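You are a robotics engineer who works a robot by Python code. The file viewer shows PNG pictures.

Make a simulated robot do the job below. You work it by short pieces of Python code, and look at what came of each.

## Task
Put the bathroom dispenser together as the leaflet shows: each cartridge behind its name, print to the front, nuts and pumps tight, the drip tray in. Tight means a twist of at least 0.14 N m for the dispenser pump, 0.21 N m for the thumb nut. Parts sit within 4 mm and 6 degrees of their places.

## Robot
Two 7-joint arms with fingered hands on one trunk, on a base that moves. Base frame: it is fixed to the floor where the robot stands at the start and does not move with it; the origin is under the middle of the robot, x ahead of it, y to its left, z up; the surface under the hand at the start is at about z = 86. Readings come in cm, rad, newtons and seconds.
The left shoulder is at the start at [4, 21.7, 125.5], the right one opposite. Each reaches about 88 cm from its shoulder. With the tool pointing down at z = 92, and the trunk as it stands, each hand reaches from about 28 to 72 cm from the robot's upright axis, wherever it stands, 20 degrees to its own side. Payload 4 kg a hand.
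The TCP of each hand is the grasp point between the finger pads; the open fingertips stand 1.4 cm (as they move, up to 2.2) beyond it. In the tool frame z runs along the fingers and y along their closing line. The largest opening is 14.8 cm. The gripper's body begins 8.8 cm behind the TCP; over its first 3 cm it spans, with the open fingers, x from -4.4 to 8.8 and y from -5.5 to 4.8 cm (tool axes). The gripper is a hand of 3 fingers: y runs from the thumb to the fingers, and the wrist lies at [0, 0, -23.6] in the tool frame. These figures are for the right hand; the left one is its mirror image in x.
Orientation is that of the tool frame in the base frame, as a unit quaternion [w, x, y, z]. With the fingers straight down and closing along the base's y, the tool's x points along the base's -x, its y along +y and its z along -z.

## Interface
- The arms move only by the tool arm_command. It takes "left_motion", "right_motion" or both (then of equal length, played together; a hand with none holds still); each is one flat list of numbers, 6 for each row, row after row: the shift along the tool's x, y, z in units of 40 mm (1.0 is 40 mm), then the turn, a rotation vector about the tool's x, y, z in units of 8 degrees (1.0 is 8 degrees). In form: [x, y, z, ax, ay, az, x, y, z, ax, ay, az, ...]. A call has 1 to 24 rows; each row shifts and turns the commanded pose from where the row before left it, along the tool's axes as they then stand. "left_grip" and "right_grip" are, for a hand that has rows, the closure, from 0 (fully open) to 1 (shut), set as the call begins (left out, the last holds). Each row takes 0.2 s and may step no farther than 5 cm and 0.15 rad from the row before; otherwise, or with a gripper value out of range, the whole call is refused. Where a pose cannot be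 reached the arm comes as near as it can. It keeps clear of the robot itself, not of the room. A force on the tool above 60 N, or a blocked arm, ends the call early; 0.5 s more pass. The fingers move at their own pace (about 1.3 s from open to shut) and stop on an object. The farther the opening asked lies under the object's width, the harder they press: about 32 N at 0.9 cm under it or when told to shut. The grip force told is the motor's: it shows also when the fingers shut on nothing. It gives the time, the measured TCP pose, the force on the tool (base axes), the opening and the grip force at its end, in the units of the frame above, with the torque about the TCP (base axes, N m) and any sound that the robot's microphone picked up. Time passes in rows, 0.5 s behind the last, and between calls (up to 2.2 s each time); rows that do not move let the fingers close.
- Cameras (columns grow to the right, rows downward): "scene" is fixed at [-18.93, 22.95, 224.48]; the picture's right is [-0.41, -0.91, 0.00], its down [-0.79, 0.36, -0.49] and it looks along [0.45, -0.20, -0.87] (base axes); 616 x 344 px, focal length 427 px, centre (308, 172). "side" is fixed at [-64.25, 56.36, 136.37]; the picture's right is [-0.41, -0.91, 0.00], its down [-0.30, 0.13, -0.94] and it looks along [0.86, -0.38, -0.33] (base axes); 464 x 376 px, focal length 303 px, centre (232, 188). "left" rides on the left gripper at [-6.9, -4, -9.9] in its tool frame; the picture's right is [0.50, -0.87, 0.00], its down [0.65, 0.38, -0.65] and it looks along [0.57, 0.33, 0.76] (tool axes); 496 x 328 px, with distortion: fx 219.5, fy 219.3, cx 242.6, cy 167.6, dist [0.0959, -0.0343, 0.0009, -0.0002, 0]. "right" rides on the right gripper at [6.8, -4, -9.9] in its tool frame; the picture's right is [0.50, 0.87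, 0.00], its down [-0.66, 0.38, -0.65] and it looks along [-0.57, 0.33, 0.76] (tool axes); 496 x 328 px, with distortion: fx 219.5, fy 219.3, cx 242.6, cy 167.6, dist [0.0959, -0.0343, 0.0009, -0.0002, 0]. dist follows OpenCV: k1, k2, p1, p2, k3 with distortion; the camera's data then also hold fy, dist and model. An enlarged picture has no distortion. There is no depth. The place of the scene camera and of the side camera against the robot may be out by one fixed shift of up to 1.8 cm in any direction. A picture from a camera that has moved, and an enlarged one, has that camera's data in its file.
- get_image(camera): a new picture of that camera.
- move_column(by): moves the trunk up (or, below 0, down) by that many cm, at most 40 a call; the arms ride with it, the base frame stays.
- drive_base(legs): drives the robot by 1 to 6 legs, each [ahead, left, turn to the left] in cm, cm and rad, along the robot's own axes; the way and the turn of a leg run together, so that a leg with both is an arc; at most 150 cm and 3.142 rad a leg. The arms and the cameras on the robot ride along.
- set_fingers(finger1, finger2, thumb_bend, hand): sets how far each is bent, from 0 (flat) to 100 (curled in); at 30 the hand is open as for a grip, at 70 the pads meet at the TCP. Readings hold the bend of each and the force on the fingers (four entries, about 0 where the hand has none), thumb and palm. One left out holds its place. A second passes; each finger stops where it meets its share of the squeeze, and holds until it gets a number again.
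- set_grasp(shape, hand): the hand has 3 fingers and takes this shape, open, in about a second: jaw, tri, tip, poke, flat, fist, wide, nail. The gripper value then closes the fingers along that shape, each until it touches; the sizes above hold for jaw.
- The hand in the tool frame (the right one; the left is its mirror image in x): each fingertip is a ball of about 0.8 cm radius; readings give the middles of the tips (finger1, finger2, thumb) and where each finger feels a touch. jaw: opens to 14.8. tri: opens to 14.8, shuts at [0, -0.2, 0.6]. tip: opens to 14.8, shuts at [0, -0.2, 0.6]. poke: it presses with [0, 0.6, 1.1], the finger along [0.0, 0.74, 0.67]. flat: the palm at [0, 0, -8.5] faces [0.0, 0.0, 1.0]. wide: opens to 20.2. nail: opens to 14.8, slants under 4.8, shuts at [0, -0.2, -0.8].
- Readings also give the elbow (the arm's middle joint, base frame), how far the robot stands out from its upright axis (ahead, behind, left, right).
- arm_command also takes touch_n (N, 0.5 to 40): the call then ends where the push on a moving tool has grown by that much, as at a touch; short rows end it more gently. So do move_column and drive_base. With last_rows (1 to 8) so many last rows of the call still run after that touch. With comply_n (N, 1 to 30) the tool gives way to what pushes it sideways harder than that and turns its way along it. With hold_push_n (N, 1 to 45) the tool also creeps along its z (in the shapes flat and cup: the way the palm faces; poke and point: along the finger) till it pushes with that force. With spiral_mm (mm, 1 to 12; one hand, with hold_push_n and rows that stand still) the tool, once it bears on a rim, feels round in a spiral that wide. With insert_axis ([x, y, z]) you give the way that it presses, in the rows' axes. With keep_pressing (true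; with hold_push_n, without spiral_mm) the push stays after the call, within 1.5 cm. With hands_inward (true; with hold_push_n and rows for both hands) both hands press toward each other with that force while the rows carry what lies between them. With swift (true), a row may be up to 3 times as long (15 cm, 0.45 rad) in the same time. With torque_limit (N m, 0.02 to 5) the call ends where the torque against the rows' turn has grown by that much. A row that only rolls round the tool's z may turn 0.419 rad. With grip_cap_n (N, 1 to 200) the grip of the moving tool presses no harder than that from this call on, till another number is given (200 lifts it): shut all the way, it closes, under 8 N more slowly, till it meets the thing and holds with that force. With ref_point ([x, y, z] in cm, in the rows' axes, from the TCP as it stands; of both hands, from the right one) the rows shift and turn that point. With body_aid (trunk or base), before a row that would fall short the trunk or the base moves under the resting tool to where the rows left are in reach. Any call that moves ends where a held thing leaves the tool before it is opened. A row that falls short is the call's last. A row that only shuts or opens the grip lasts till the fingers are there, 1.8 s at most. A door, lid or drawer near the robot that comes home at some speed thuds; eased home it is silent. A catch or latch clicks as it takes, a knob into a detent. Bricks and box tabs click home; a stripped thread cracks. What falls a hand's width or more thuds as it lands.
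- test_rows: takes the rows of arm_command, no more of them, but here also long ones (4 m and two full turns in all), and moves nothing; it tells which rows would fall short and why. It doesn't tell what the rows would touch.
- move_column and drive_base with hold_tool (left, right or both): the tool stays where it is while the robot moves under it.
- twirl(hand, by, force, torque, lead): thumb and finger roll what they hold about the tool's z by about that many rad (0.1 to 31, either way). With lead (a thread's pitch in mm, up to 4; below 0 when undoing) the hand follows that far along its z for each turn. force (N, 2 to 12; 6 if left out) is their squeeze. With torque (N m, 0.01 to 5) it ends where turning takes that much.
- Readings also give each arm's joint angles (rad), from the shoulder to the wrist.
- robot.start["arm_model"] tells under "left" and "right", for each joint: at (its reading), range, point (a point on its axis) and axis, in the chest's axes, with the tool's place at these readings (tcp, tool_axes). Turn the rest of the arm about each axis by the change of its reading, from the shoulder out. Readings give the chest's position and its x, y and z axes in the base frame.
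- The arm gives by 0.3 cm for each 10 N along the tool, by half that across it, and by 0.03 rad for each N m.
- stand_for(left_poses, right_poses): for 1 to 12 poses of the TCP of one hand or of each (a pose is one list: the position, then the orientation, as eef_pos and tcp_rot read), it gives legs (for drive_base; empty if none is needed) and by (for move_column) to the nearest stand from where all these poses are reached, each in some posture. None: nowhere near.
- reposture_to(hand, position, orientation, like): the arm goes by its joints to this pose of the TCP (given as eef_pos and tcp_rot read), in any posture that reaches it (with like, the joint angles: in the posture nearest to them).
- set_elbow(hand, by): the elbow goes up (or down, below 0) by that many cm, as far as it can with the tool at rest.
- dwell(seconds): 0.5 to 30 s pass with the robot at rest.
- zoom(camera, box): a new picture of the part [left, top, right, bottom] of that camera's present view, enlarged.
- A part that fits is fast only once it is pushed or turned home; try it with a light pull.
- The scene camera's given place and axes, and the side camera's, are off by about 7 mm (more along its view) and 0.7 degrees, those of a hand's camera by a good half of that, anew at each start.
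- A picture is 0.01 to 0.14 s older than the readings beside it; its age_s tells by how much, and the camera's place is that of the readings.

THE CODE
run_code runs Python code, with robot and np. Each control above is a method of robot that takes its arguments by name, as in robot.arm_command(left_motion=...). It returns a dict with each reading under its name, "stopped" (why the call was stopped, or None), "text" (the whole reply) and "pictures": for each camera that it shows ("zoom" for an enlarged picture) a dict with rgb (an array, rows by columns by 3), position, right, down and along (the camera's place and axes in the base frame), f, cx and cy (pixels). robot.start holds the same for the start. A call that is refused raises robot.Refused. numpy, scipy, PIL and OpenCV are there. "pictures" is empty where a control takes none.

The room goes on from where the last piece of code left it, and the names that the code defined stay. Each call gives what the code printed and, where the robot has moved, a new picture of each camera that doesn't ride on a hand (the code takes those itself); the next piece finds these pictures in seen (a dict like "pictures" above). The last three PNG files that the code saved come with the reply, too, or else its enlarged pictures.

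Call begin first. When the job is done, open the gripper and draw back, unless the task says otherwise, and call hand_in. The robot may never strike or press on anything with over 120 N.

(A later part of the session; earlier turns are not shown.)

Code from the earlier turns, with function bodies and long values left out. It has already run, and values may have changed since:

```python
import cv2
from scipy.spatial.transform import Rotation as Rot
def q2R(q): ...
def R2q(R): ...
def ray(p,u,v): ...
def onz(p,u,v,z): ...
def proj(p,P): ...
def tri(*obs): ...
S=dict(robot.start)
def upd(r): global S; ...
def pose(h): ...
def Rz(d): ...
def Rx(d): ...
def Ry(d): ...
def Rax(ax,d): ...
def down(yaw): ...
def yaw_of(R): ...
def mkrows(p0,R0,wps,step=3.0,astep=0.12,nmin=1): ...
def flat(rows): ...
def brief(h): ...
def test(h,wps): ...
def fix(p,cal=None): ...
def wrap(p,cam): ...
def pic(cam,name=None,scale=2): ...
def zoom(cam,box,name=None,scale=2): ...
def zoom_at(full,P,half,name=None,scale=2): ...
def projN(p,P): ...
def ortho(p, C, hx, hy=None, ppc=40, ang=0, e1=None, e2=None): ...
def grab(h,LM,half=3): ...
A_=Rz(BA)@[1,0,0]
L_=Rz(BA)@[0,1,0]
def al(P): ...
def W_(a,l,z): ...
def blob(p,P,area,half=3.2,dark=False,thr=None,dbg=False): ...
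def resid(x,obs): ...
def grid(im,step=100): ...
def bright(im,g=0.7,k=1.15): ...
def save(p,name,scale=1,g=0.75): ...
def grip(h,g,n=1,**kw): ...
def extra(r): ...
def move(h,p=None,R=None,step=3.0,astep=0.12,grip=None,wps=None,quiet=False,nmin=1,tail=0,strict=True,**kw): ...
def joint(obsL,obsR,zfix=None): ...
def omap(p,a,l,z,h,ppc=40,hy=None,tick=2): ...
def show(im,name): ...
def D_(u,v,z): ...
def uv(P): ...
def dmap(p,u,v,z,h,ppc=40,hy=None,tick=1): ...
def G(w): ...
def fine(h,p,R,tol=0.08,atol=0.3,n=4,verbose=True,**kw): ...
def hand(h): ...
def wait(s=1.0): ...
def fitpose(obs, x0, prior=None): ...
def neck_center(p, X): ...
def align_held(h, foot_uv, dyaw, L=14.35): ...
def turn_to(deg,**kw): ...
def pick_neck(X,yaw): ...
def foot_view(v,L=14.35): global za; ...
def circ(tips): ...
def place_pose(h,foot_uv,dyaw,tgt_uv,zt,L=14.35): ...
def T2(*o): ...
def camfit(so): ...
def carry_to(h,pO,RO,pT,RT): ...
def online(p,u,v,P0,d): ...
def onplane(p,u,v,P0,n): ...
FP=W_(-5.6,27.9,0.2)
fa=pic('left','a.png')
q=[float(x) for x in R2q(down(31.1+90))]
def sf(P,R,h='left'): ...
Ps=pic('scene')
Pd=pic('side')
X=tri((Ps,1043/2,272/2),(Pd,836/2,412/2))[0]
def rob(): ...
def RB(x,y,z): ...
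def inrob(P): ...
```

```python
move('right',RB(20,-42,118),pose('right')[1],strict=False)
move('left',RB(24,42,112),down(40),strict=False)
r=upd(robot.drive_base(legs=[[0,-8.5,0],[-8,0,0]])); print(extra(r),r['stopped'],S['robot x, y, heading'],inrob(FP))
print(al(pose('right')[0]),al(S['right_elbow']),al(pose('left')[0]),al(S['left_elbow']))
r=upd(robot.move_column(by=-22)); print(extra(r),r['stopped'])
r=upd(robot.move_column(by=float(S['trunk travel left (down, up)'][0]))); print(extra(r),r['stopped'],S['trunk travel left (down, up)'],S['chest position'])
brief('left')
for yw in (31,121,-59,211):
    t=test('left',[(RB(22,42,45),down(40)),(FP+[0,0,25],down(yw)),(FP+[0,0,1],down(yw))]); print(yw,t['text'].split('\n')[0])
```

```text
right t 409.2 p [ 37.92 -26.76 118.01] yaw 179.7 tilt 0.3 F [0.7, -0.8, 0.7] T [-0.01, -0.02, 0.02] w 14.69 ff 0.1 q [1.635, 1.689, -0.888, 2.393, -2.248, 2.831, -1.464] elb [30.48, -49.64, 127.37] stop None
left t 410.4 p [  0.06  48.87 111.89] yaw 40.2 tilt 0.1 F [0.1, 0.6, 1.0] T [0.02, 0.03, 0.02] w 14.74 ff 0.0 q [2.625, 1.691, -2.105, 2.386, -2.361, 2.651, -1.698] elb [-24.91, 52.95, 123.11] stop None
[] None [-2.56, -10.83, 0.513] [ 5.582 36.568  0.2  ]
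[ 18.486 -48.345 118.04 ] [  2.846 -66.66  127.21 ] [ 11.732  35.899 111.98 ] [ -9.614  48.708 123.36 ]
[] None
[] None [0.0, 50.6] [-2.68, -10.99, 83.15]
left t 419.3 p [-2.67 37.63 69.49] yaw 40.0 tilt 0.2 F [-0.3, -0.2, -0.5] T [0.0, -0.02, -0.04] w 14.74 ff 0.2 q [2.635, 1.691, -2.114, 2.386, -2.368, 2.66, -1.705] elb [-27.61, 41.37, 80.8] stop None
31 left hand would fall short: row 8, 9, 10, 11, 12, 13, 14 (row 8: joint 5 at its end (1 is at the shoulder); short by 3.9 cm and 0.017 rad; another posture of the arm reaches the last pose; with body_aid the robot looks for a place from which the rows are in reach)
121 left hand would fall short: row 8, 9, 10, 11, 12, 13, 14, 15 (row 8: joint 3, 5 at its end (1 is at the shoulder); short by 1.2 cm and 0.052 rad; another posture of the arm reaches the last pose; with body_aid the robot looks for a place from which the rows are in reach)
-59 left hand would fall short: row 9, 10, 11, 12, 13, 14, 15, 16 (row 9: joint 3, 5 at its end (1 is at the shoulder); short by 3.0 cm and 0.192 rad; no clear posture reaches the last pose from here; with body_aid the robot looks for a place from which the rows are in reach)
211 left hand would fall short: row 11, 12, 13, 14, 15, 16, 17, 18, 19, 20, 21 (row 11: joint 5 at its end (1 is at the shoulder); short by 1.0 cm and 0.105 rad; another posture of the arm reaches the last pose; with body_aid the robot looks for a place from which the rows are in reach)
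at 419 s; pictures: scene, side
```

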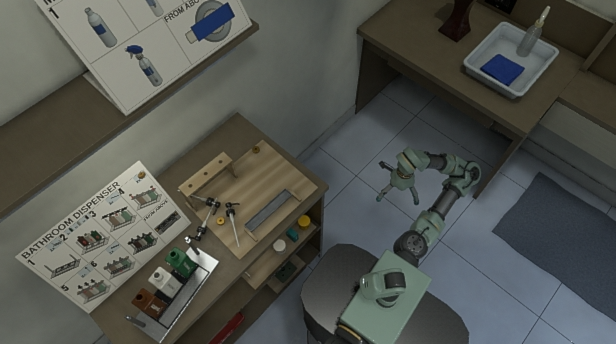

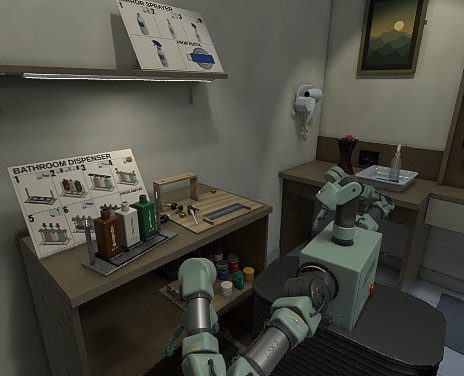

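```python
AM=robot.start['arm_model']
def fk(h,q,full=False):
    m=AM[h]; R=np.eye(3); t=np.zeros(3); pts=[]; axs=[]
    for i in range(7):
        a=np.array(m['axis'][i]); a=a/np.linalg.norm(a); p=np.array(m['point'][i])
        pts.append(R@p+t); axs.append(R@a)
        Q=Rot.from_rotvec(a*(q[i]-m['at'][i])).as_matrix()
        t=R@(p-Q@p)+t; R=R@Q
    P=R@np.array(m['tcp'])+t; Rt=R@np.array(m['tool_axes']).T
    return (P,Rt,np.array(pts),np.array(axs)) if full else (P,Rt)
def chest(): return np.array(S['chest position']),np.array(S['chest axes']).T
def fkw(h,q):
    c,C=chest(); P,R,pts,_=fk(h,q,True); return c+C@P,C@R,c+pts@C.T
for h in('left','right'):
    P,R,pts=fkw(h,S[h+'_joint angles']); print(P-pose(h)[0],np.degrees(Rot.from_matrix(R.T@pose(h)[1]).magnitude()),pts[3]-S[h+'_elbow'])
def ik(h,P,R,q0,ch=None,margin=0.06,it=60):
    c,C=chest() if ch is None else ch
    Pt=C.T@(np.array(P)-c); Rt=C.T@R; q=np.array(q0,float); rg=np.array(AM[h]['range']); lo=rg[:,0]+margin; hi=rg[:,1]-margin
    for k in range(it):
        p,Rr,pts,axs=fk(h,q,True)
        U,_,Vt=np.linalg.svd(Rt@Rr.T); e=np.r_[(Pt-p)/30,Rot.from_matrix(U@Vt).as_rotvec()]
        if np.abs(e).max()<1e-3: return q,True
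        J=np.vstack([np.cross(axs,p-pts).T/30,axs.T])
        for _ in range(3):
            dq=J.T@np.linalg.solve(J@J.T+1e-3*np.eye(6),e)
            bad=((q+dq<lo)&(dq<0)&(q<=lo+1e-6))|((q+dq>hi)&(dq>0)&(q>=hi-1e-6))
            if not bad.any(): break
            J=J.copy(); J[:,bad]=0
        dq*=min(1,0.4/max(1e-9,np.abs(dq).max())); q=np.clip(q+dq,lo,hi)
    return q,False
rng=np.random.default_rng(0)
def iks(h,P,R,n=40,ch=None):
    rg=np.array(AM[h]['range']); out=[]
    for i in range(n):
        q,ok=ik(h,P,R,rng.uniform(rg[:,0],rg[:,1]),ch)
        if ok: out.append(q)
    return out
for yw in (121,-59):
    sols=iks('left',FP+[0,0,1.1],down(yw),30); print(yw)
    for q in sorted(sols,key=lambda q:(np.sign(q[5]),q[2])): print(q,inrob(fkw('left',q)[2][3]))
print(S['left_joint angles'])
```

```text
[-0.322 -0.306  0.307] 0.15524360390189484 [-0.095  0.105  0.19 ]
[-0.227 -0.262 -0.021] 0.1169894408008106 [-0.269 -0.508  0.05 ]
121
[-0.189  0.592 -0.975  0.919  0.568 -0.408 -2.372] [-0.885 39.711 51.858]
[-0.343  0.421 -0.37   0.919  0.676 -0.573 -2.942] [-5.327 35.34  50.549]
[-0.344  0.421 -0.369  0.92   0.676 -0.573 -2.942] [-5.33  35.338 50.548]
[-0.23  -0.042  0.848  0.919  0.442 -0.873  2.401] [-2.97  22.14  47.199]
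[ 0.16  -0.124  1.885  0.921  0.065 -0.888  1.641] [ 8.337 19.746 47.015]
[ 0.234 -0.091  2.086  0.92  -0.014 -0.862  1.483] [10.473 20.707 47.343]
[ 0.26  -0.074  2.162  0.919 -0.045 -0.85   1.421] [11.227 21.191 47.495]
[ 0.348  0.004  2.449  0.921 -0.155 -0.794  1.18 ] [13.703 23.492 48.196]
[ 0.256  0.595 -2.151  0.919  2.76   0.338  2.27 ] [ 9.83  39.796 52.291]
[-0.167  0.603 -1.038  0.92  -2.798  0.394  0.641] [-0.337 39.99  51.953]
[-0.248  0.551 -0.789  0.92  -2.749  0.454  0.351] [-2.454 38.708 51.541]
[-0.304  0.492 -0.578  0.922 -2.743  0.512  0.126] [-4.062 37.22  51.1  ]
[-0.368  0.34  -0.158  0.92  -2.8    0.637 -0.301] [-6.252 33.118 49.939]
[-0.368  0.336 -0.149  0.921 -2.802  0.639 -0.309] [-6.281 33.019 49.912]
[-0.368  0.335 -0.146  0.92  -2.802  0.64  -0.313] [-6.284 32.979 49.899]
[ 0.087 -0.139  1.698  0.92   2.802  0.903 -1.835] [ 6.235 19.289 46.811]
[ 0.331 -0.015  2.385  0.92   2.589  0.808 -2.327] [13.223 22.921 48.028]
[ 0.35   0.007  2.456  0.919  2.571  0.791 -2.379] [13.751 23.581 48.216]
[ 0.362  0.023  2.506  0.919  2.559  0.78  -2.416] [14.097 24.059 48.354]
-59
[ 0.354  0.518 -2.474  0.92  -0.354 -0.402  2.892] [12.52  37.894 51.898]
[ 0.343  0.53  -2.431  0.919 -0.341 -0.392  2.835] [12.182 38.2   51.964]
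[ 0.265  0.59  -2.176  0.92  -0.225 -0.342  2.477] [10.063 39.676 52.269]
[ 0.183  0.626 -1.946  0.92  -0.071 -0.316  2.123] [ 8.003 40.541 52.415]
[-0.333  0.097  0.434  0.92   0.564 -0.798 -0.434] [-5.85  26.18  48.146]
[-0.224 -0.048  0.869  0.921  0.435 -0.877 -0.756] [-2.791 21.953 47.165]
[-0.031 -0.138  1.402  0.922  0.248 -0.912 -1.141] [ 2.811 19.328 46.7  ]
[ 0.27   0.587 -2.193  0.919  2.734  0.344 -0.814] [10.2   39.604 52.257]
[-0.193  0.589 -0.962  0.92  -2.778  0.411 -2.592] [-1.001 39.655 51.841]
[-0.198  0.588 -0.95   0.922 -2.779  0.415 -2.603] [-1.122 39.622 51.839]
[-0.368  0.335 -0.147  0.92  -2.802  0.64   2.83 ] [-6.284 32.984 49.901]
[ 0.087 -0.14   1.697  0.92   2.802  0.903  1.307] [ 6.239 19.278 46.812]
[ 0.119 -0.134  1.779  0.919  2.774  0.896  1.249] [ 7.163 19.447 46.888]
[ 0.128 -0.132  1.802  0.919  2.766  0.894  1.232] [ 7.426 19.507 46.913]
[0.362 0.023 2.506 0.919 2.559 0.78  0.726] [14.097 24.058 48.354]
[0.363 0.023 2.506 0.922 2.56  0.781 0.723] [14.129 24.035 48.362]
[2.635, 1.691, -2.114, 2.386, -2.368, 2.66, -1.705]
at 419 s; pictures: none, as the robot has not moved
```

```python
r=upd(robot.drive_base(legs=[[0,-2.5,0]])); print(S['robot x, y, heading'],inrob(FP))
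P1=FP+[0,0,25]; R1=down(121.1)
q,ok=ik('left',P1,R1,[-0.3,0.8,-1.0,1.9,0.6,-0.8,-2.0]); print(q,ok,inrob(fkw('left',q)[2][3]))
move('left',RB(16,46,48),down(60),astep=0.14,strict=False)
try:
    r=upd(robot.reposture_to(hand='left',position=[float(x) for x in P1],orientation=R2q(R1),like=[float(x) for x in q])); print(extra(r)); brief('left')
except robot.Refused as e: print('refused',e)
fa=pic('left','a.png')
t=test('left',[(FP+[0,0,0.3],R1)]); print(t['text'].split('\n')[0])
```

```text
[-1.52, -13.65, 0.512] [ 6.021 39.542  0.2  ]
[-0.549  1.234 -0.804  2.059  0.508 -0.926 -1.72 ] True [-1.999 55.42  70.297]
left t 423.2 p [-9.93 34.26 47.95] yaw 59.8 tilt 0.4 F [0.6, 0.3, 0.8] T [-0.03, 0.0, 0.01] w 14.74 ff 0.0 q [1.876, 2.059, -2.234, 2.429, -2.485, 1.723, -1.121] elb [-37.04, 29.65, 76.91] stop None
[]
left t 428.8 p [-15.64  23.71  25.2 ] yaw 121.0 tilt 0.3 F [-1.0, 0.5, -0.5] T [-0.03, -0.01, -0.01] w 14.74 ff 0.0 q [-0.543, 1.248, -0.833, 2.075, 0.478, -0.932, -1.679] elb [-30.11, 34.54, 70.49] stop None
every row is in reach
at 429 s; pictures: scene, side, a.png
```

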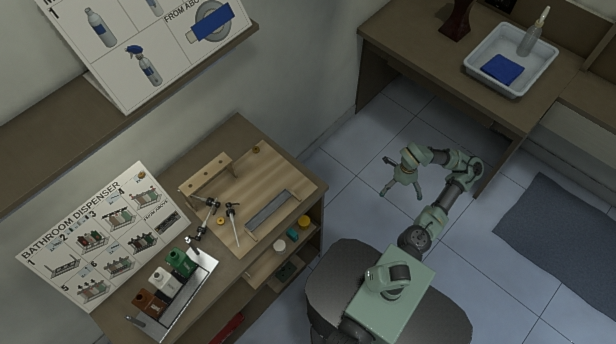

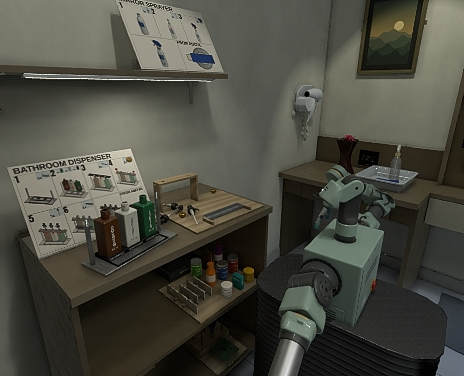

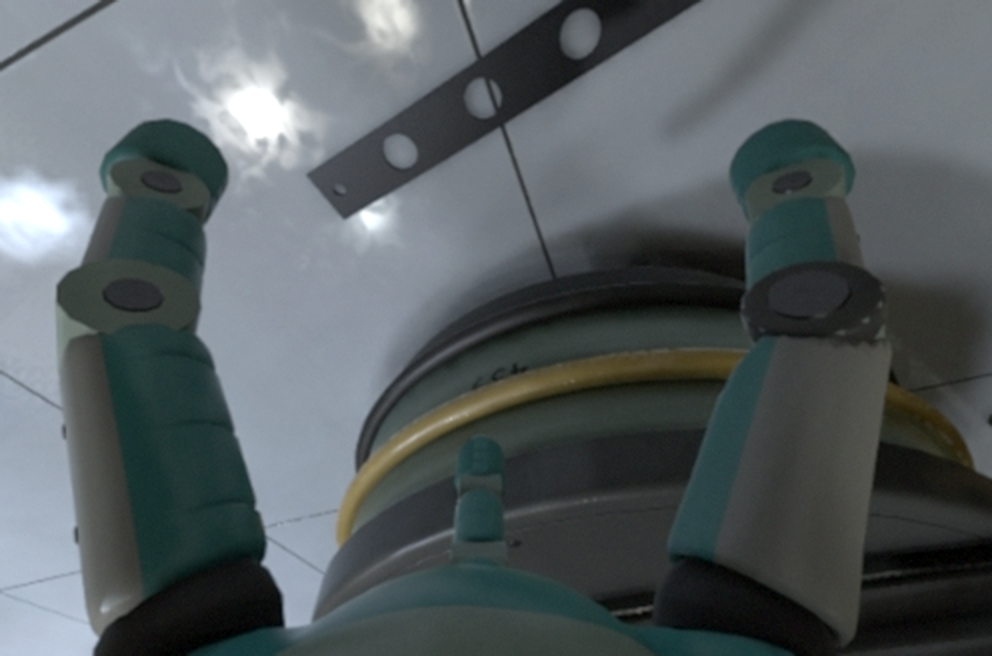

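```python
f1_=fa; z1_=zoom_at(fa,FP+Rz(31)@[-5,0,0],11)
move('left',FP+[0,0,14],down(211.1),astep=0.14,tail=3)
fa=pic('left','a.png'); z2_=zoom_at(fa,FP+Rz(31)@[3,0,0],7,'b.png')
show(np.vstack([ortho(z1_,FP+[0,0,0.2],16,4,ppc=36,ang=121.1)[0],ortho(fa,FP+[0,0,0.2],16,4,ppc=36,ang=121.1)[0]]),'c.png')
upd(robot.set_grasp(shape='nail',hand='left'))
grip('left',G(7),n=2); print(S['left_bend'],S['left_fingertips'])
for a in [dict(thumb_bend=53),dict(thumb_bend=57),dict(thumb_bend=62),dict(thumb_bend=70),dict(thumb_bend=80)]:
    r=upd(robot.set_fingers(hand='left',**a)); print(a,extra(r),S['left_bend'],S['left_fingertips'],S['left_shape'])
upd(robot.set_grasp(shape='nail',hand='left'))
```

```text
left t 431.9 p [-15.57  23.81  14.31] yaw -148.8 tilt 0.1 F [0.0, 0.3, 0.1] T [0.01, -0.02, -0.04] w 14.74 ff 0.2 q [-0.611, 0.81, -0.461, 1.639, 0.648, -0.859, -0.763] elb [-32.38, 23.35, 60.27] stop None
[56.0, 56.0, 51.0] [[-3.04, 1.72, 0.36], [2.97, 1.74, 0.24], [0.0, -3.97, 0.51]]
{'thumb_bend': 53} [] [52.0, 51.0, 52.0] [[-3.75, 2.13, 0.56], [3.69, 2.11, 0.46], [0.02, -3.98, 0.56]] fingers
{'thumb_bend': 57} [] [52.0, 51.0, 56.0] [[-3.75, 2.13, 0.56], [3.69, 2.11, 0.46], [0.04, -3.37, 0.62]] fingers
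{'thumb_bend': 62} [] [52.0, 51.0, 61.0] [[-3.75, 2.13, 0.56], [3.69, 2.11, 0.46], [-0.06, -2.35, 0.64]] fingers
{'thumb_bend': 70} [] [52.0, 51.0, 70.0] [[-3.75, 2.13, 0.56], [3.69, 2.11, 0.46], [0.06, -0.8, 0.62]] fingers
{'thumb_bend': 80} [] [52.0, 51.0, 82.0] [[-3.75, 2.13, 0.56], [3.69, 2.11, 0.46], [0.02, 0.92, -0.91]] fingers
at 441 s; pictures: scene, side, a.png, b.png, c.png
```

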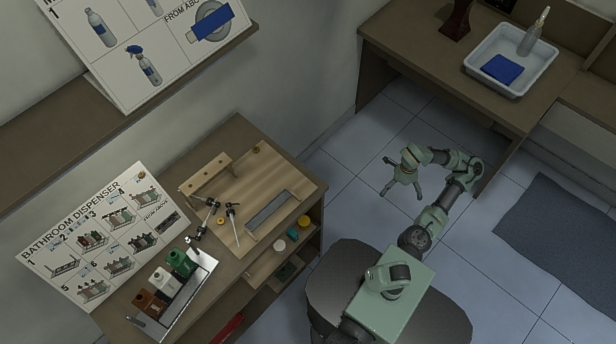

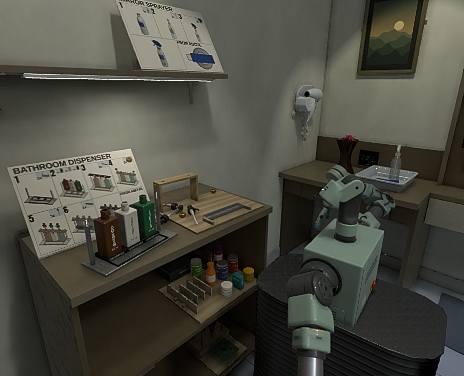

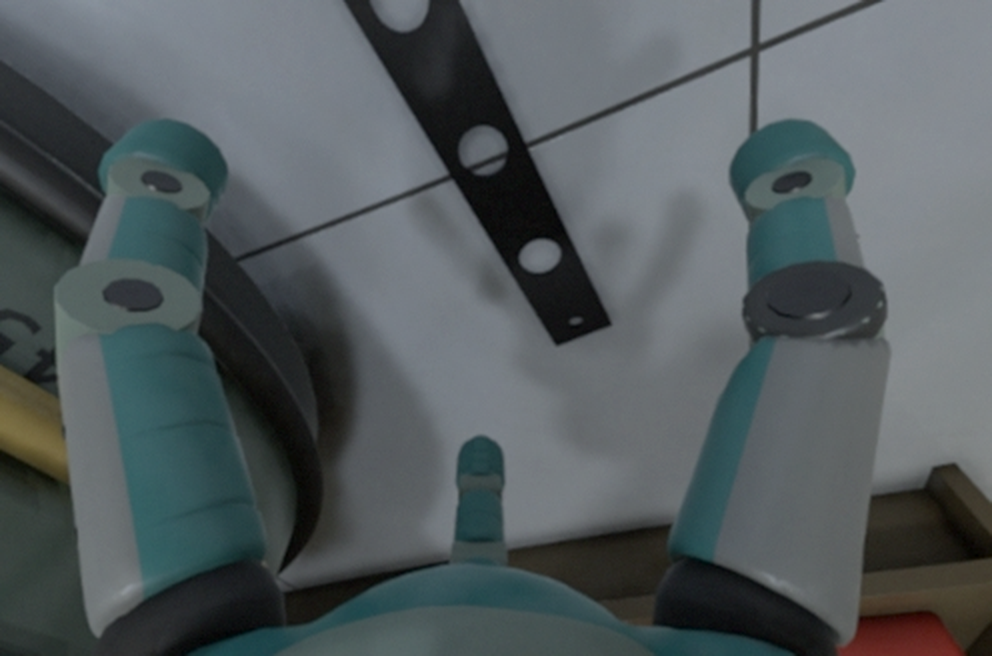

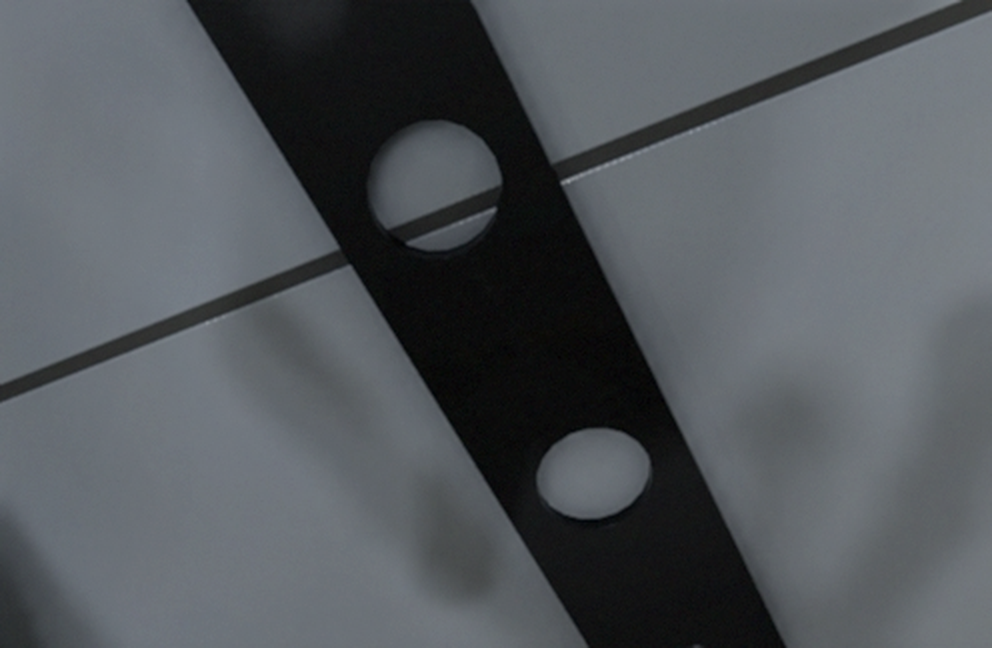

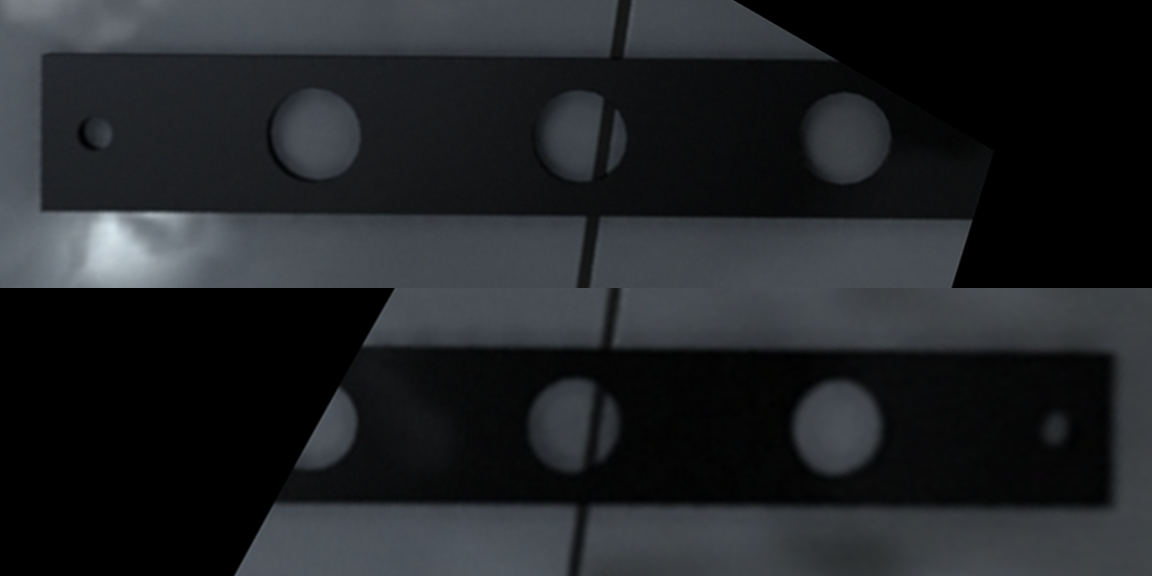

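```python
FA=30.5; EX=Rz(FA)@[1,0,0]; EY=Rz(FA)@[0,1,0]; FC=FP+0.17*EY; FC[2]=0
Rf=down(FA+180)
grip('left',G(4.5),n=2,grip_cap_n=200)
move('left',FC+8*EY+[0,0,2],Rf,step=2,tail=1)
p0,R0=pose('left')
r=move('left',p0+[0,0,-2.8],R0,step=0.2,touch_n=4,tail=1)
hand('left'); print(S.get('left_touch'))
p0,R0=pose('left')
r=move('left',p0,R0,nmin=6,hold_push_n=6)
hand('left'); print(S.get('left_touch'))
zoom('left',[150,80,340,230],'a.png')
p0,R0=pose('left'); move('left',p0+[0,0,3],Rf,step=1)
```

```text
left t 446.2 p [-19.91  30.85   1.71] yaw -149.4 tilt 0.1 F [0.2, 0.0, -0.4] T [0.0, -0.01, 0.01] w 4.32 ff 0.1 q [-0.159, 0.606, -0.78, 0.571, 1.63, -0.34, -2.093] elb [-20.71, 22.49, 52.29] stop None
left t 449.4 p [-19.63  30.32   0.25] yaw -149.4 tilt 0.2 F [0.4, -0.1, 0.5] T [-0.03, 0.0, -0.04] w 4.32 ff 0.1 q [-0.054, 0.449, -0.51, 0.204, 1.883, -0.429, -2.656] elb [-14.93, 20.48, 49.89] stop None
left w 4.32 ff 0.1 tips [[-2.57, 1.5, -0.78], [2.7, 1.49, -0.84], [-0.01, -2.97, -0.83]] forces [0.1, 0.0, 0.0, 0.1, 0.1, 0.0] F [0.4, -0.1, 0.5] T [-0.03, 0.0, -0.04]
[[-4.28, 2.76, 1.51], [4.02, 2.51, 0.48], [0.09, -1.82, 0.52]]
   ! ['left hand out of reach, approached as far as the arm can: row 1 (row 1: the arm is stretched; short by 0.0 cm and 0.0 rad)']
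left t 449.9 p [-19.67  30.27   0.12] yaw -149.4 tilt 0.2 F [-0.6, -0.4, -0.3] T [-0.03, 0.04, 0.0] w 4.32 ff 0.1 q [-0.054, 0.447, -0.508, 0.204, 1.883, -0.428, -2.658] elb [-15.2, 20.27, 50.03] stop None
left w 4.32 ff 0.1 tips [[-2.57, 1.5, -0.78], [2.7, 1.49, -0.84], [-0.01, -2.97, -0.83]] forces [0.0, 0.0, 0.0, 0.0, 0.0, 0.1] F [-0.6, -0.4, -0.3] T [-0.03, 0.04, 0.0]
[[-4.28, 2.76, 1.51], [4.02, 2.51, 0.48], [0.09, -1.82, 0.52]]
left t 451.0 p [-19.59  30.32   3.12] yaw -149.7 tilt 0.0 F [0.1, 0.3, -0.6] T [0.01, -0.01, 0.01] w 4.32 ff 0.0 q [-0.187, 0.689, -0.902, 0.756, 1.337, -0.297, -1.679] elb [-22.57, 24.22, 53.89] stop None
at 451 s; pictures: scene, side, a.png
```

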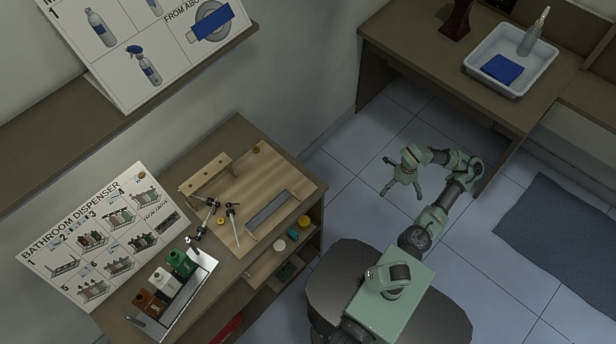

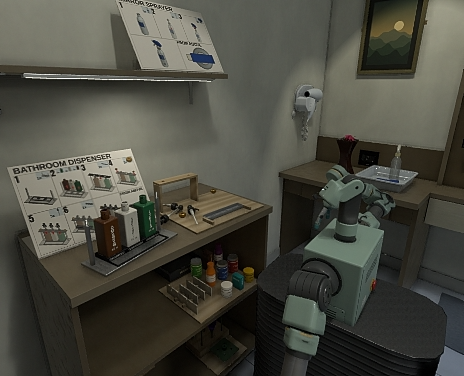

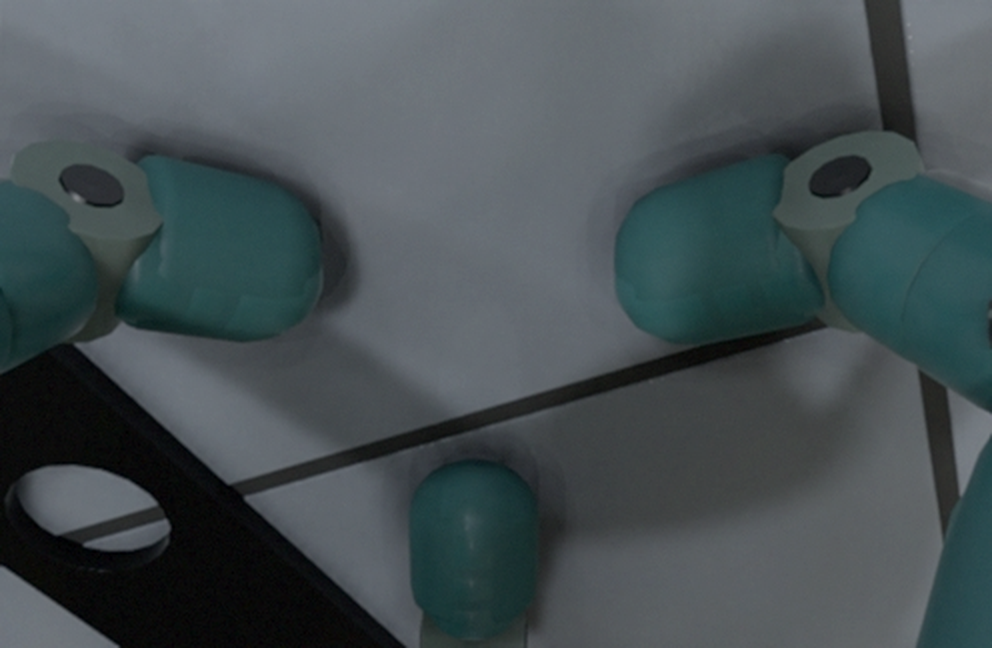

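```python
move('left',FC+5.5*EY+[0,0,6],Rf,step=1.5)
r=upd(robot.drive_base(legs=[[0,2.5,0]],hold_tool='left')); print(extra(r),S['robot x, y, heading'],inrob(FC))
move('left',FC+5.5*EY+[0,0,1.2],Rf,step=1.5,tail=1)
p0,R0=pose('left')
r=move('left',p0+[0,0,-2.0],R0,step=0.15,touch_n=4,tail=1)
hand('left'); print(r.get('left_touch'))
p0,R0=pose('left')
r=move('left',p0,R0,nmin=6,hold_push_n=6)
hand('left'); print(r.get('left_touch'))
zoom('left',[185,110,245,160],'a.png')
zoom('left',[215,170,275,220],'b.png')
p0,R0=pose('left'); move('left',p0+[0,0,3],Rf,step=1)
```

```text
left t 452.2 p [-18.6   28.77   5.9 ] yaw -149.1 tilt 0.3 F [0.3, -0.2, -0.5] T [-0.02, 0.0, -0.05] w 4.32 ff 0.1 q [-0.304, 0.777, -0.81, 1.07, 0.859, -0.429, -1.114] elb [-25.98, 25.07, 56.34] stop None
[] [-3.16, -11.05, 0.517] [ 6.356 36.61   0.   ]
left t 455.1 p [-18.45  28.71   1.06] yaw -149.5 tilt 0.1 F [-0.2, -0.2, 0.0] T [0.02, 0.0, -0.01] w 4.32 ff 0.1 q [-0.152, 0.621, -0.991, 0.749, 1.016, -0.265, -1.321] elb [-22.39, 24.41, 52.21] stop None
   ! ["stopped in row 11 (left hand): the force on the tool changed by as much as was asked; the commanded pose now lies on the row's line, as far along as the tool got"]
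left t 457.7 p [-18.49  28.55  -0.03] yaw -149.4 tilt 0.0 F [0.3, 0.4, -0.1] T [0.02, 0.0, -0.01] w 4.38 ff 0.0 q [-0.086, 0.581, -1.134, 0.62, 1.311, -0.185, -1.56] elb [-20.14, 24.47, 50.88] stop stopped in row 11 (left hand): the force on the tool changed by as much as was asked; the commanded pose now lies on the row's line, as far along as the tool got
left w 4.38 ff 0.0 tips [[-2.73, 1.53, -0.83], [2.7, 1.49, -0.84], [-0.01, -2.97, -0.83]] forces [0.3, 0.2, 0.0, 0.1, 0.0, 0.1] F [0.3, 0.4, -0.1] T [0.02, 0.0, -0.01]
None
left t 459.6 p [-18.5   28.58  -0.03] yaw -149.5 tilt 0.1 F [1.7, -2.2, 6.9] T [-0.1, -0.06, 0.0] w 4.69 ff 5.2 q [-0.082, 0.579, -1.141, 0.611, 1.351, -0.182, -1.597] elb [-19.79, 24.21, 51.0] stop None
left w 4.69 ff 5.2 tips [[-2.73, 1.53, -0.83], [2.55, 1.55, -0.79], [-0.06, -3.13, -0.82]] forces [3.1, 3.4, 0.0, 0.0, 0.2, 0.0] F [1.7, -2.2, 6.9] T [-0.1, -0.06, 0.0]
[[-2.34, 1.34, -0.03], [2.16, 1.17, -0.03], None]
   ! ['stopped in row 2 (left hand): the held thing left the tool; the commanded pose is now the measured one']
left t 460.4 p [-18.45  28.58   0.11] yaw -149.4 tilt 0.0 F [0.2, 1.0, -0.2] T [-0.04, -0.02, -0.01] w 4.65 ff 0.1 q [-0.093, 0.586, -1.122, 0.637, 1.244, -0.194, -1.497] elb [-20.13, 24.21, 51.17] stop stopped in row 2 (left hand): the held thing left the tool; the commanded pose is now the measured one
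Traceback (most recent call last):
  File "code82", line 13, in <module>
    p0,R0=pose('left'); move('left',p0+[0,0,3],Rf,step=1)
                        ~~~~^^^^^^^^^^^^^^^^^^^^^^^^^^^^^
  File "code17", line 20, in move
    raise RuntimeError('not reached %.2f cm %.1f deg %s'%(err,ea,r['stopped']))
RuntimeError: not reached 2.86 cm 0.1 deg stopped in row 2 (left hand): the held thing left the tool; the commanded pose is now the measured one
at 460 s; pictures: scene, side, a.png, b.png
```

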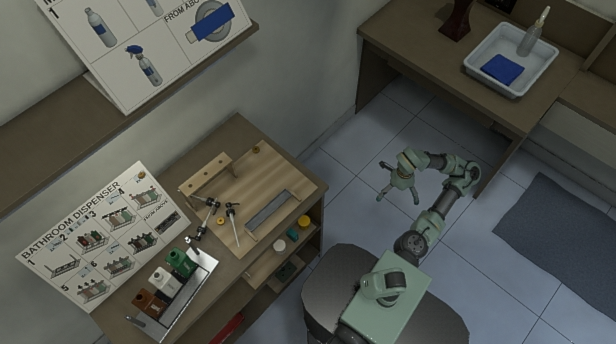

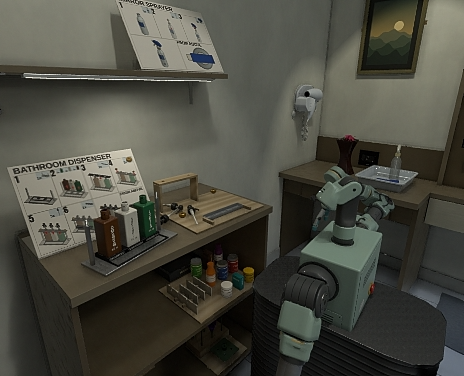

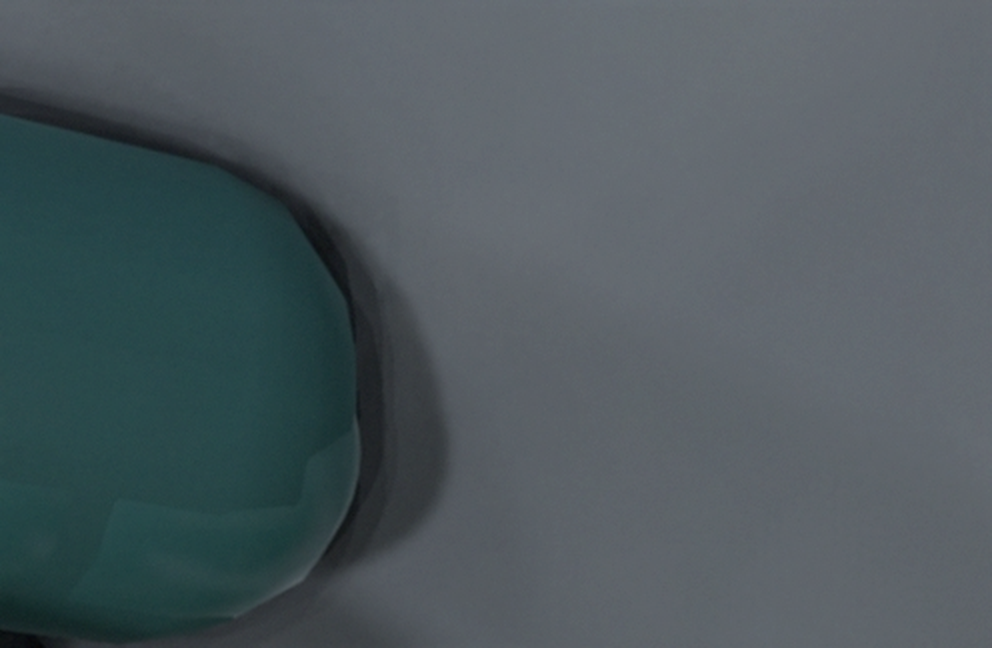

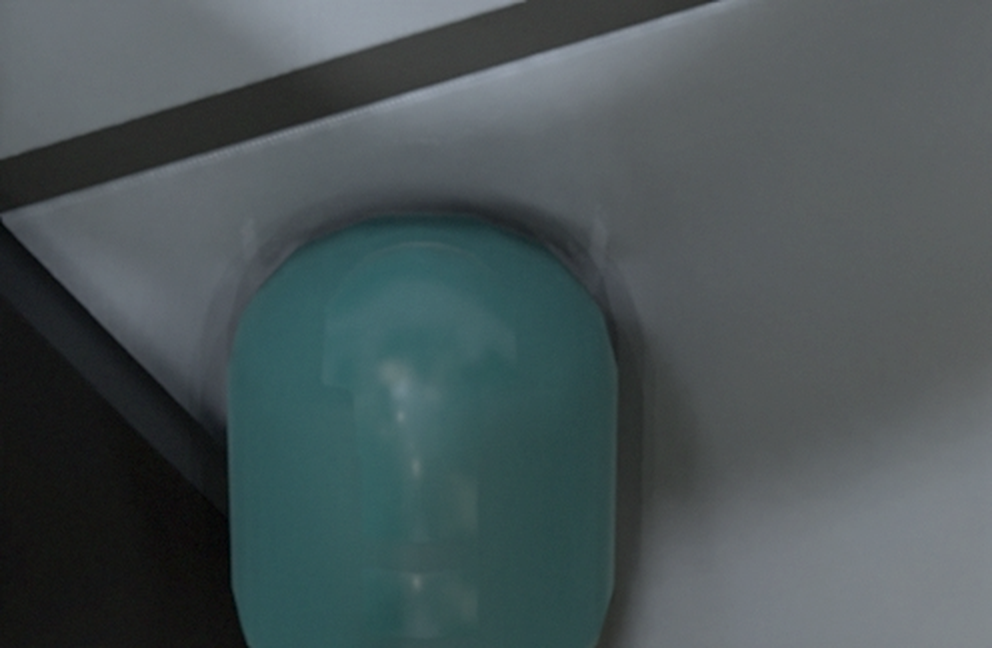

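```python
move('left',FC+5.5*EY+[0,0,4],Rf,step=1.5)
move('left',FC+3.4*EX+[0,0,6],down(FA+90),astep=0.14,grip=G(5.7),tail=3)
Ry_=down(FA+90)
fine('left',FC+3.4*EX+[0,0,2.0],Ry_); hand('left'); brief('left')
def fmap(p,x,y,z,hx,hy,ppc=60):
    im,back=ortho(p,FC+x*EX+y*EY+[0,0,z],hx,hy,ppc=ppc,ang=FA+90); im=bright(im,0.55)
    for k in range(int(np.ceil(x-hx)),int(x+hx)+1):
        X=int((k-x+hx)*ppc); cv2.putText(im,str(k),(X-3,12),0,0.4,(255,255,0),1)
        for j in range(int(np.ceil(y-hy)),int(y+hy)+1): cv2.circle(im,(X,int((y+hy-j)*ppc)),1,(255,0,0),-1)
    for j in range(int(np.ceil(y-hy)),int(y+hy)+1): cv2.putText(im,str(j),(4,int((y+hy-j)*ppc)+4),0,0.4,(255,255,0),1)
    return im
def fxy(P): P=np.array(P)-FC; return np.array([P@EX,P@EY,P[2]])
def tipsw(h): p0,R0=pose(h); return [p0+R0@np.array(t) for t in S[h+'_fingertips']]
fa=pic('left','a.png'); za=zoom('left',[110,30,380,220])
show(fmap(za,3,0,0.4,8,4.5),'b.png'); print([fxy(t) for t in tipsw('left')])
```

```text
left t 461.6 p [-18.55  28.7    3.94] yaw -149.5 tilt 0.1 F [-0.1, -0.3, 0.7] T [0.0, 0.03, -0.03] w 4.66 ff 0.1 q [-0.267, 0.698, -0.833, 0.995, 0.782, -0.415, -1.08] elb [-25.29, 25.66, 54.3] stop None
left t 464.6 p [-12.8   25.72   5.96] yaw 120.5 tilt 0.1 F [0.0, -0.4, 0.2] T [0.03, -0.02, 0.03] w 5.58 ff 0.0 q [0.007, 0.803, -1.395, 1.239, 0.438, -0.534, -1.813] elb [-21.2, 30.8, 55.59] stop None
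fine 3 err [ 0.07  -0.103  0.01 ] ang 0.47 F [0.1, -0.1, -0.1]
left w 5.58 ff 0.0 tips [[-3.11, 1.79, -0.3], [3.09, 1.81, -0.27], [-0.04, -3.62, -0.23]] forces [0.1, 0.1, 0.1, 0.0, 0.0, 0.0] F [0.1, -0.1, -0.1] T [-0.01, 0.0, 0.01]
left t 468.0 p [-12.73  25.54   2.01] yaw 120.5 tilt 0.5 F [0.1, -0.1, -0.1] T [-0.01, 0.0, 0.01] w 5.58 ff 0.0 q [0.054, 0.67, -1.475, 0.962, 0.471, -0.374, -1.894] elb [-18.09, 28.22, 52.78] stop None
[array([1.62 , 2.984, 2.339]), array([ 1.601, -3.216,  2.272]), array([ 7.03 , -0.085,  2.22 ])]
at 468 s; pictures: scene, side, a.png, b.png
```

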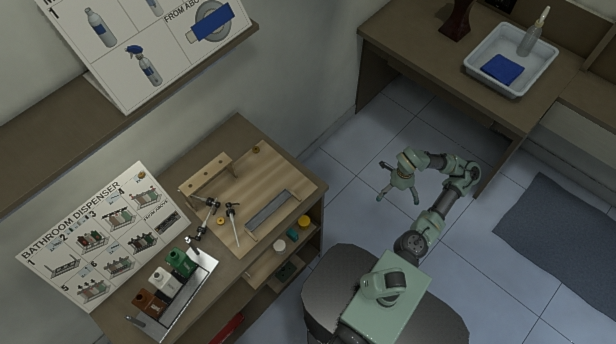

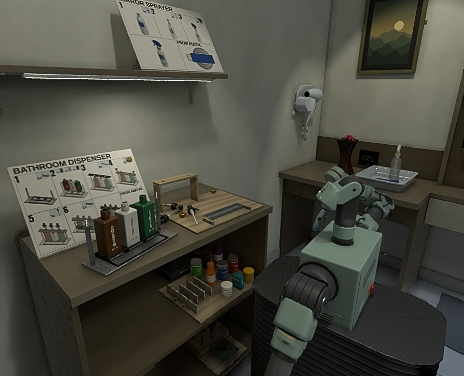

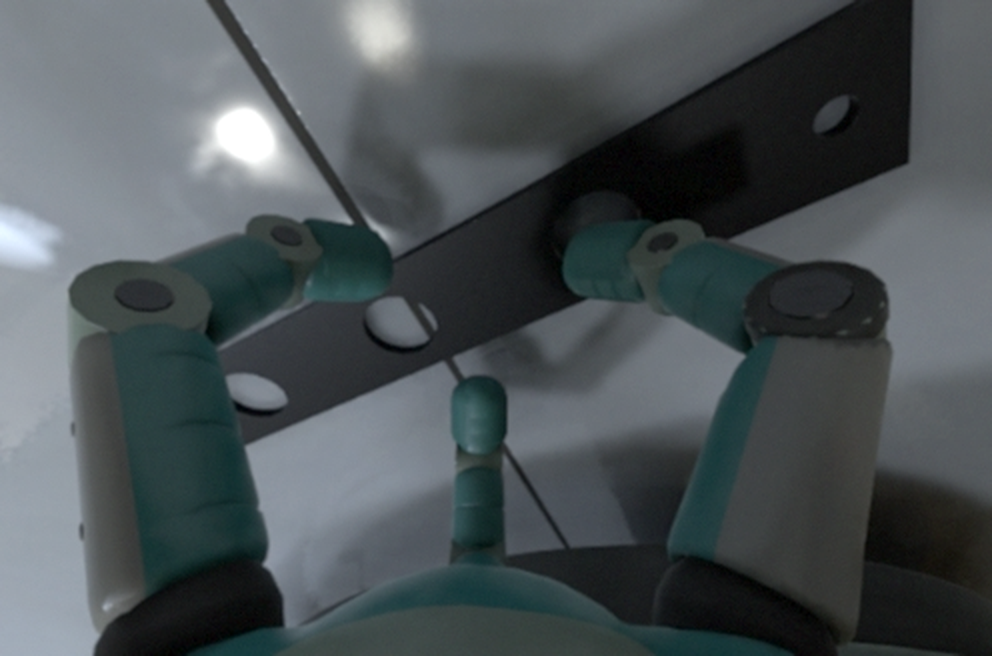

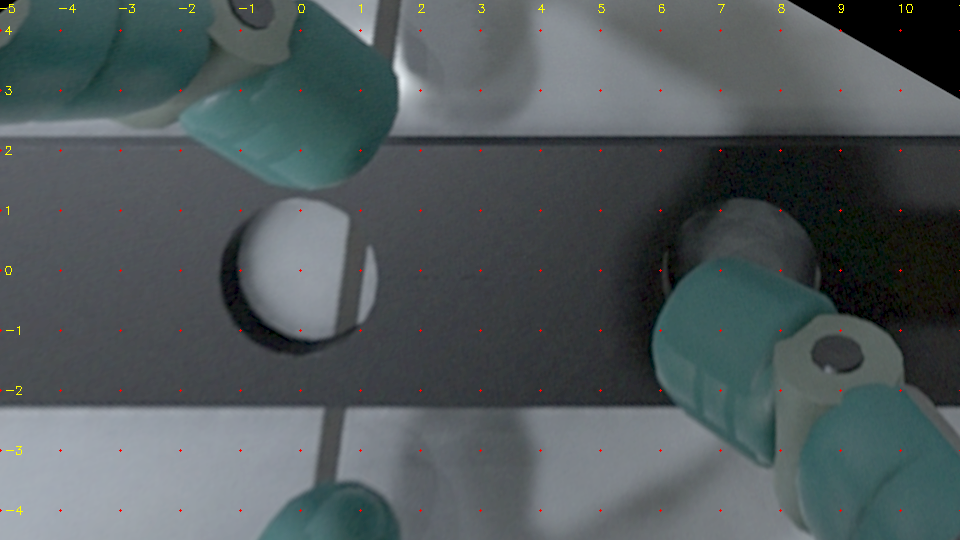

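```python
def st(h='left',r=None):
    hand(h); print('   touch',(r or {}).get(h+'_touch'),'tcp',fxy(pose(h)[0]),'tips',[fxy(t) for t in tipsw(h)])
p0,R0=pose('left')
r=move('left',p0+[0,0,-2.0],Ry_,step=0.15,touch_n=4,tail=1)
st(r=r)
p0,R0=pose('left')
r=move('left',p0,R0,nmin=4,hold_push_n=6); st(r=r)
za=zoom('left',[110,30,380,220],'a.png')
```

```text
! ["stopped in row 12 (left hand): the force on the tool changed by as much as was asked; the commanded pose now lies on the row's line, as far along as the tool got"]
left t 471.0 p [-12.71  25.57   0.6 ] yaw 120.7 tilt 0.0 F [-0.5, 0.7, 0.4] T [0.05, 0.01, 0.03] w 5.55 ff 0.2 q [0.077, 0.618, -1.525, 0.843, 0.497, -0.286, -1.93] elb [-16.72, 27.04, 51.71] stop stopped in row 12 (left hand): the force on the tool changed by as much as was asked; the commanded pose now lies on the row's line, as far along as the tool got
left w 5.55 ff 0.2 tips [[-3.11, 1.79, -0.3], [3.09, 1.81, -0.27], [-0.04, -3.62, -0.23]] forces [0.0, 0.0, 0.1, 0.1, 0.7, 0.0] F [-0.5, 0.7, 0.4] T [0.05, 0.01, 0.03]
   touch [None, None, [0.01, -3.4, 0.59]] tcp [ 3.441 -0.109  0.6  ] tips [array([1.642, 2.996, 0.9  ]), array([ 1.64 , -3.204,  0.87 ]), array([ 7.061, -0.058,  0.83 ])]
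left t 472.4 p [-12.71  25.59   0.6 ] yaw 120.6 tilt 0.1 F [0.8, 0.0, 5.0] T [0.05, -0.06, 0.03] w 5.66 ff 0.0 q [0.075, 0.618, -1.525, 0.841, 0.494, -0.283, -1.93] elb [-17.02, 27.12, 51.69] stop None
left w 5.66 ff 0.0 tips [[-3.11, 1.79, -0.3], [3.09, 1.81, -0.27], [-0.04, -3.62, -0.23]] forces [1.0, 1.2, 0.0, 0.0, 3.3, 0.1] F [0.8, 0.0, 5.0] T [0.05, -0.06, 0.03]
   touch [[-2.86, 1.71, 0.57], [2.93, 1.71, 0.6], [-0.02, -3.56, 0.65]] tcp [ 3.451 -0.091  0.6  ] tips [array([1.657, 3.017, 0.893]), array([ 1.645, -3.183,  0.874]), array([ 7.071, -0.047,  0.834])]
at 472 s; pictures: scene, side, a.png
```

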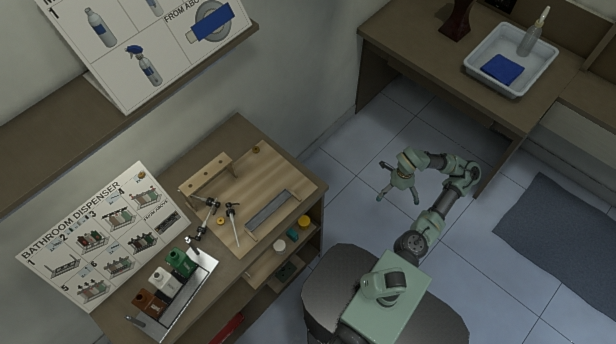

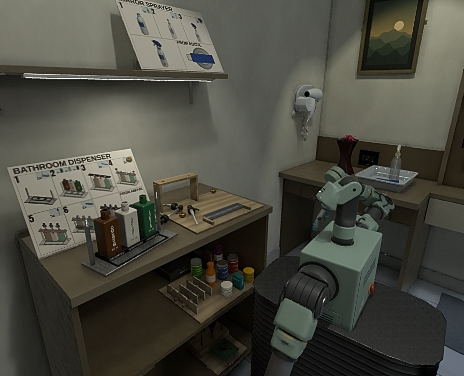

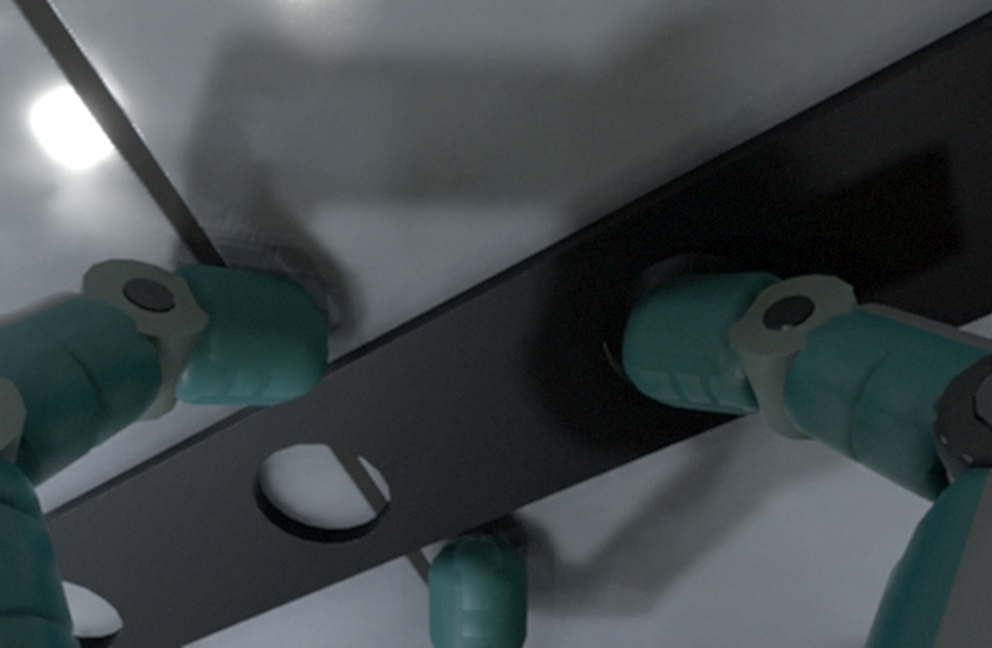

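```python
def push(h,n,rows=5,**kw):
    r=upd(robot.arm_command(**{h+'_motion':[0.0]*6*rows},hold_push_n=n,**kw))
    if extra(r): print('  !',extra(r))
    return r
for w in (5.25,4.85):
    r=push('left',6,rows=3,left_grip=G(w)); r=push('left',6,rows=5); print(w); st(r=r)
za=zoom('left',[110,30,380,220],'a.png')
```

```text
5.25
left w 5.15 ff 0.6 tips [[-2.78, 1.67, -0.64], [2.88, 1.59, -0.68], [0.04, -3.32, -0.61]] forces [1.8, 2.2, 0.1, 0.0, 1.6, 0.1] F [1.3, -0.8, 5.1] T [-0.01, -0.02, 0.01]
   touch [[-2.61, 1.36, 0.19], [2.48, 1.52, 0.24], [-0.04, -2.87, 0.16]] tcp [3.474 0.046 0.18 ] tips [array([1.801, 2.824, 0.82 ]), array([ 1.887, -2.836,  0.86 ]), array([6.794, 0.01 , 0.79 ])]
4.85
left w 5.07 ff 5.0 tips [[-2.7, 1.5, -0.76], [2.81, 1.45, -0.76], [0.02, -3.17, -0.79]] forces [4.5, 5.3, 0.2, 0.0, 3.3, 0.0] F [0.8, -0.8, 5.8] T [-0.05, 0.04, 0.02]
   touch [[-2.18, 1.58, 0.09], [2.24, 1.58, 0.02], [0.03, -2.62, -0.37]] tcp [3.297 0.081 0.19 ] tips [array([1.8  , 2.781, 0.956]), array([ 1.851, -2.729,  0.957]), array([6.471, 0.061, 0.966])]
at 477 s; pictures: scene, side, a.png
```

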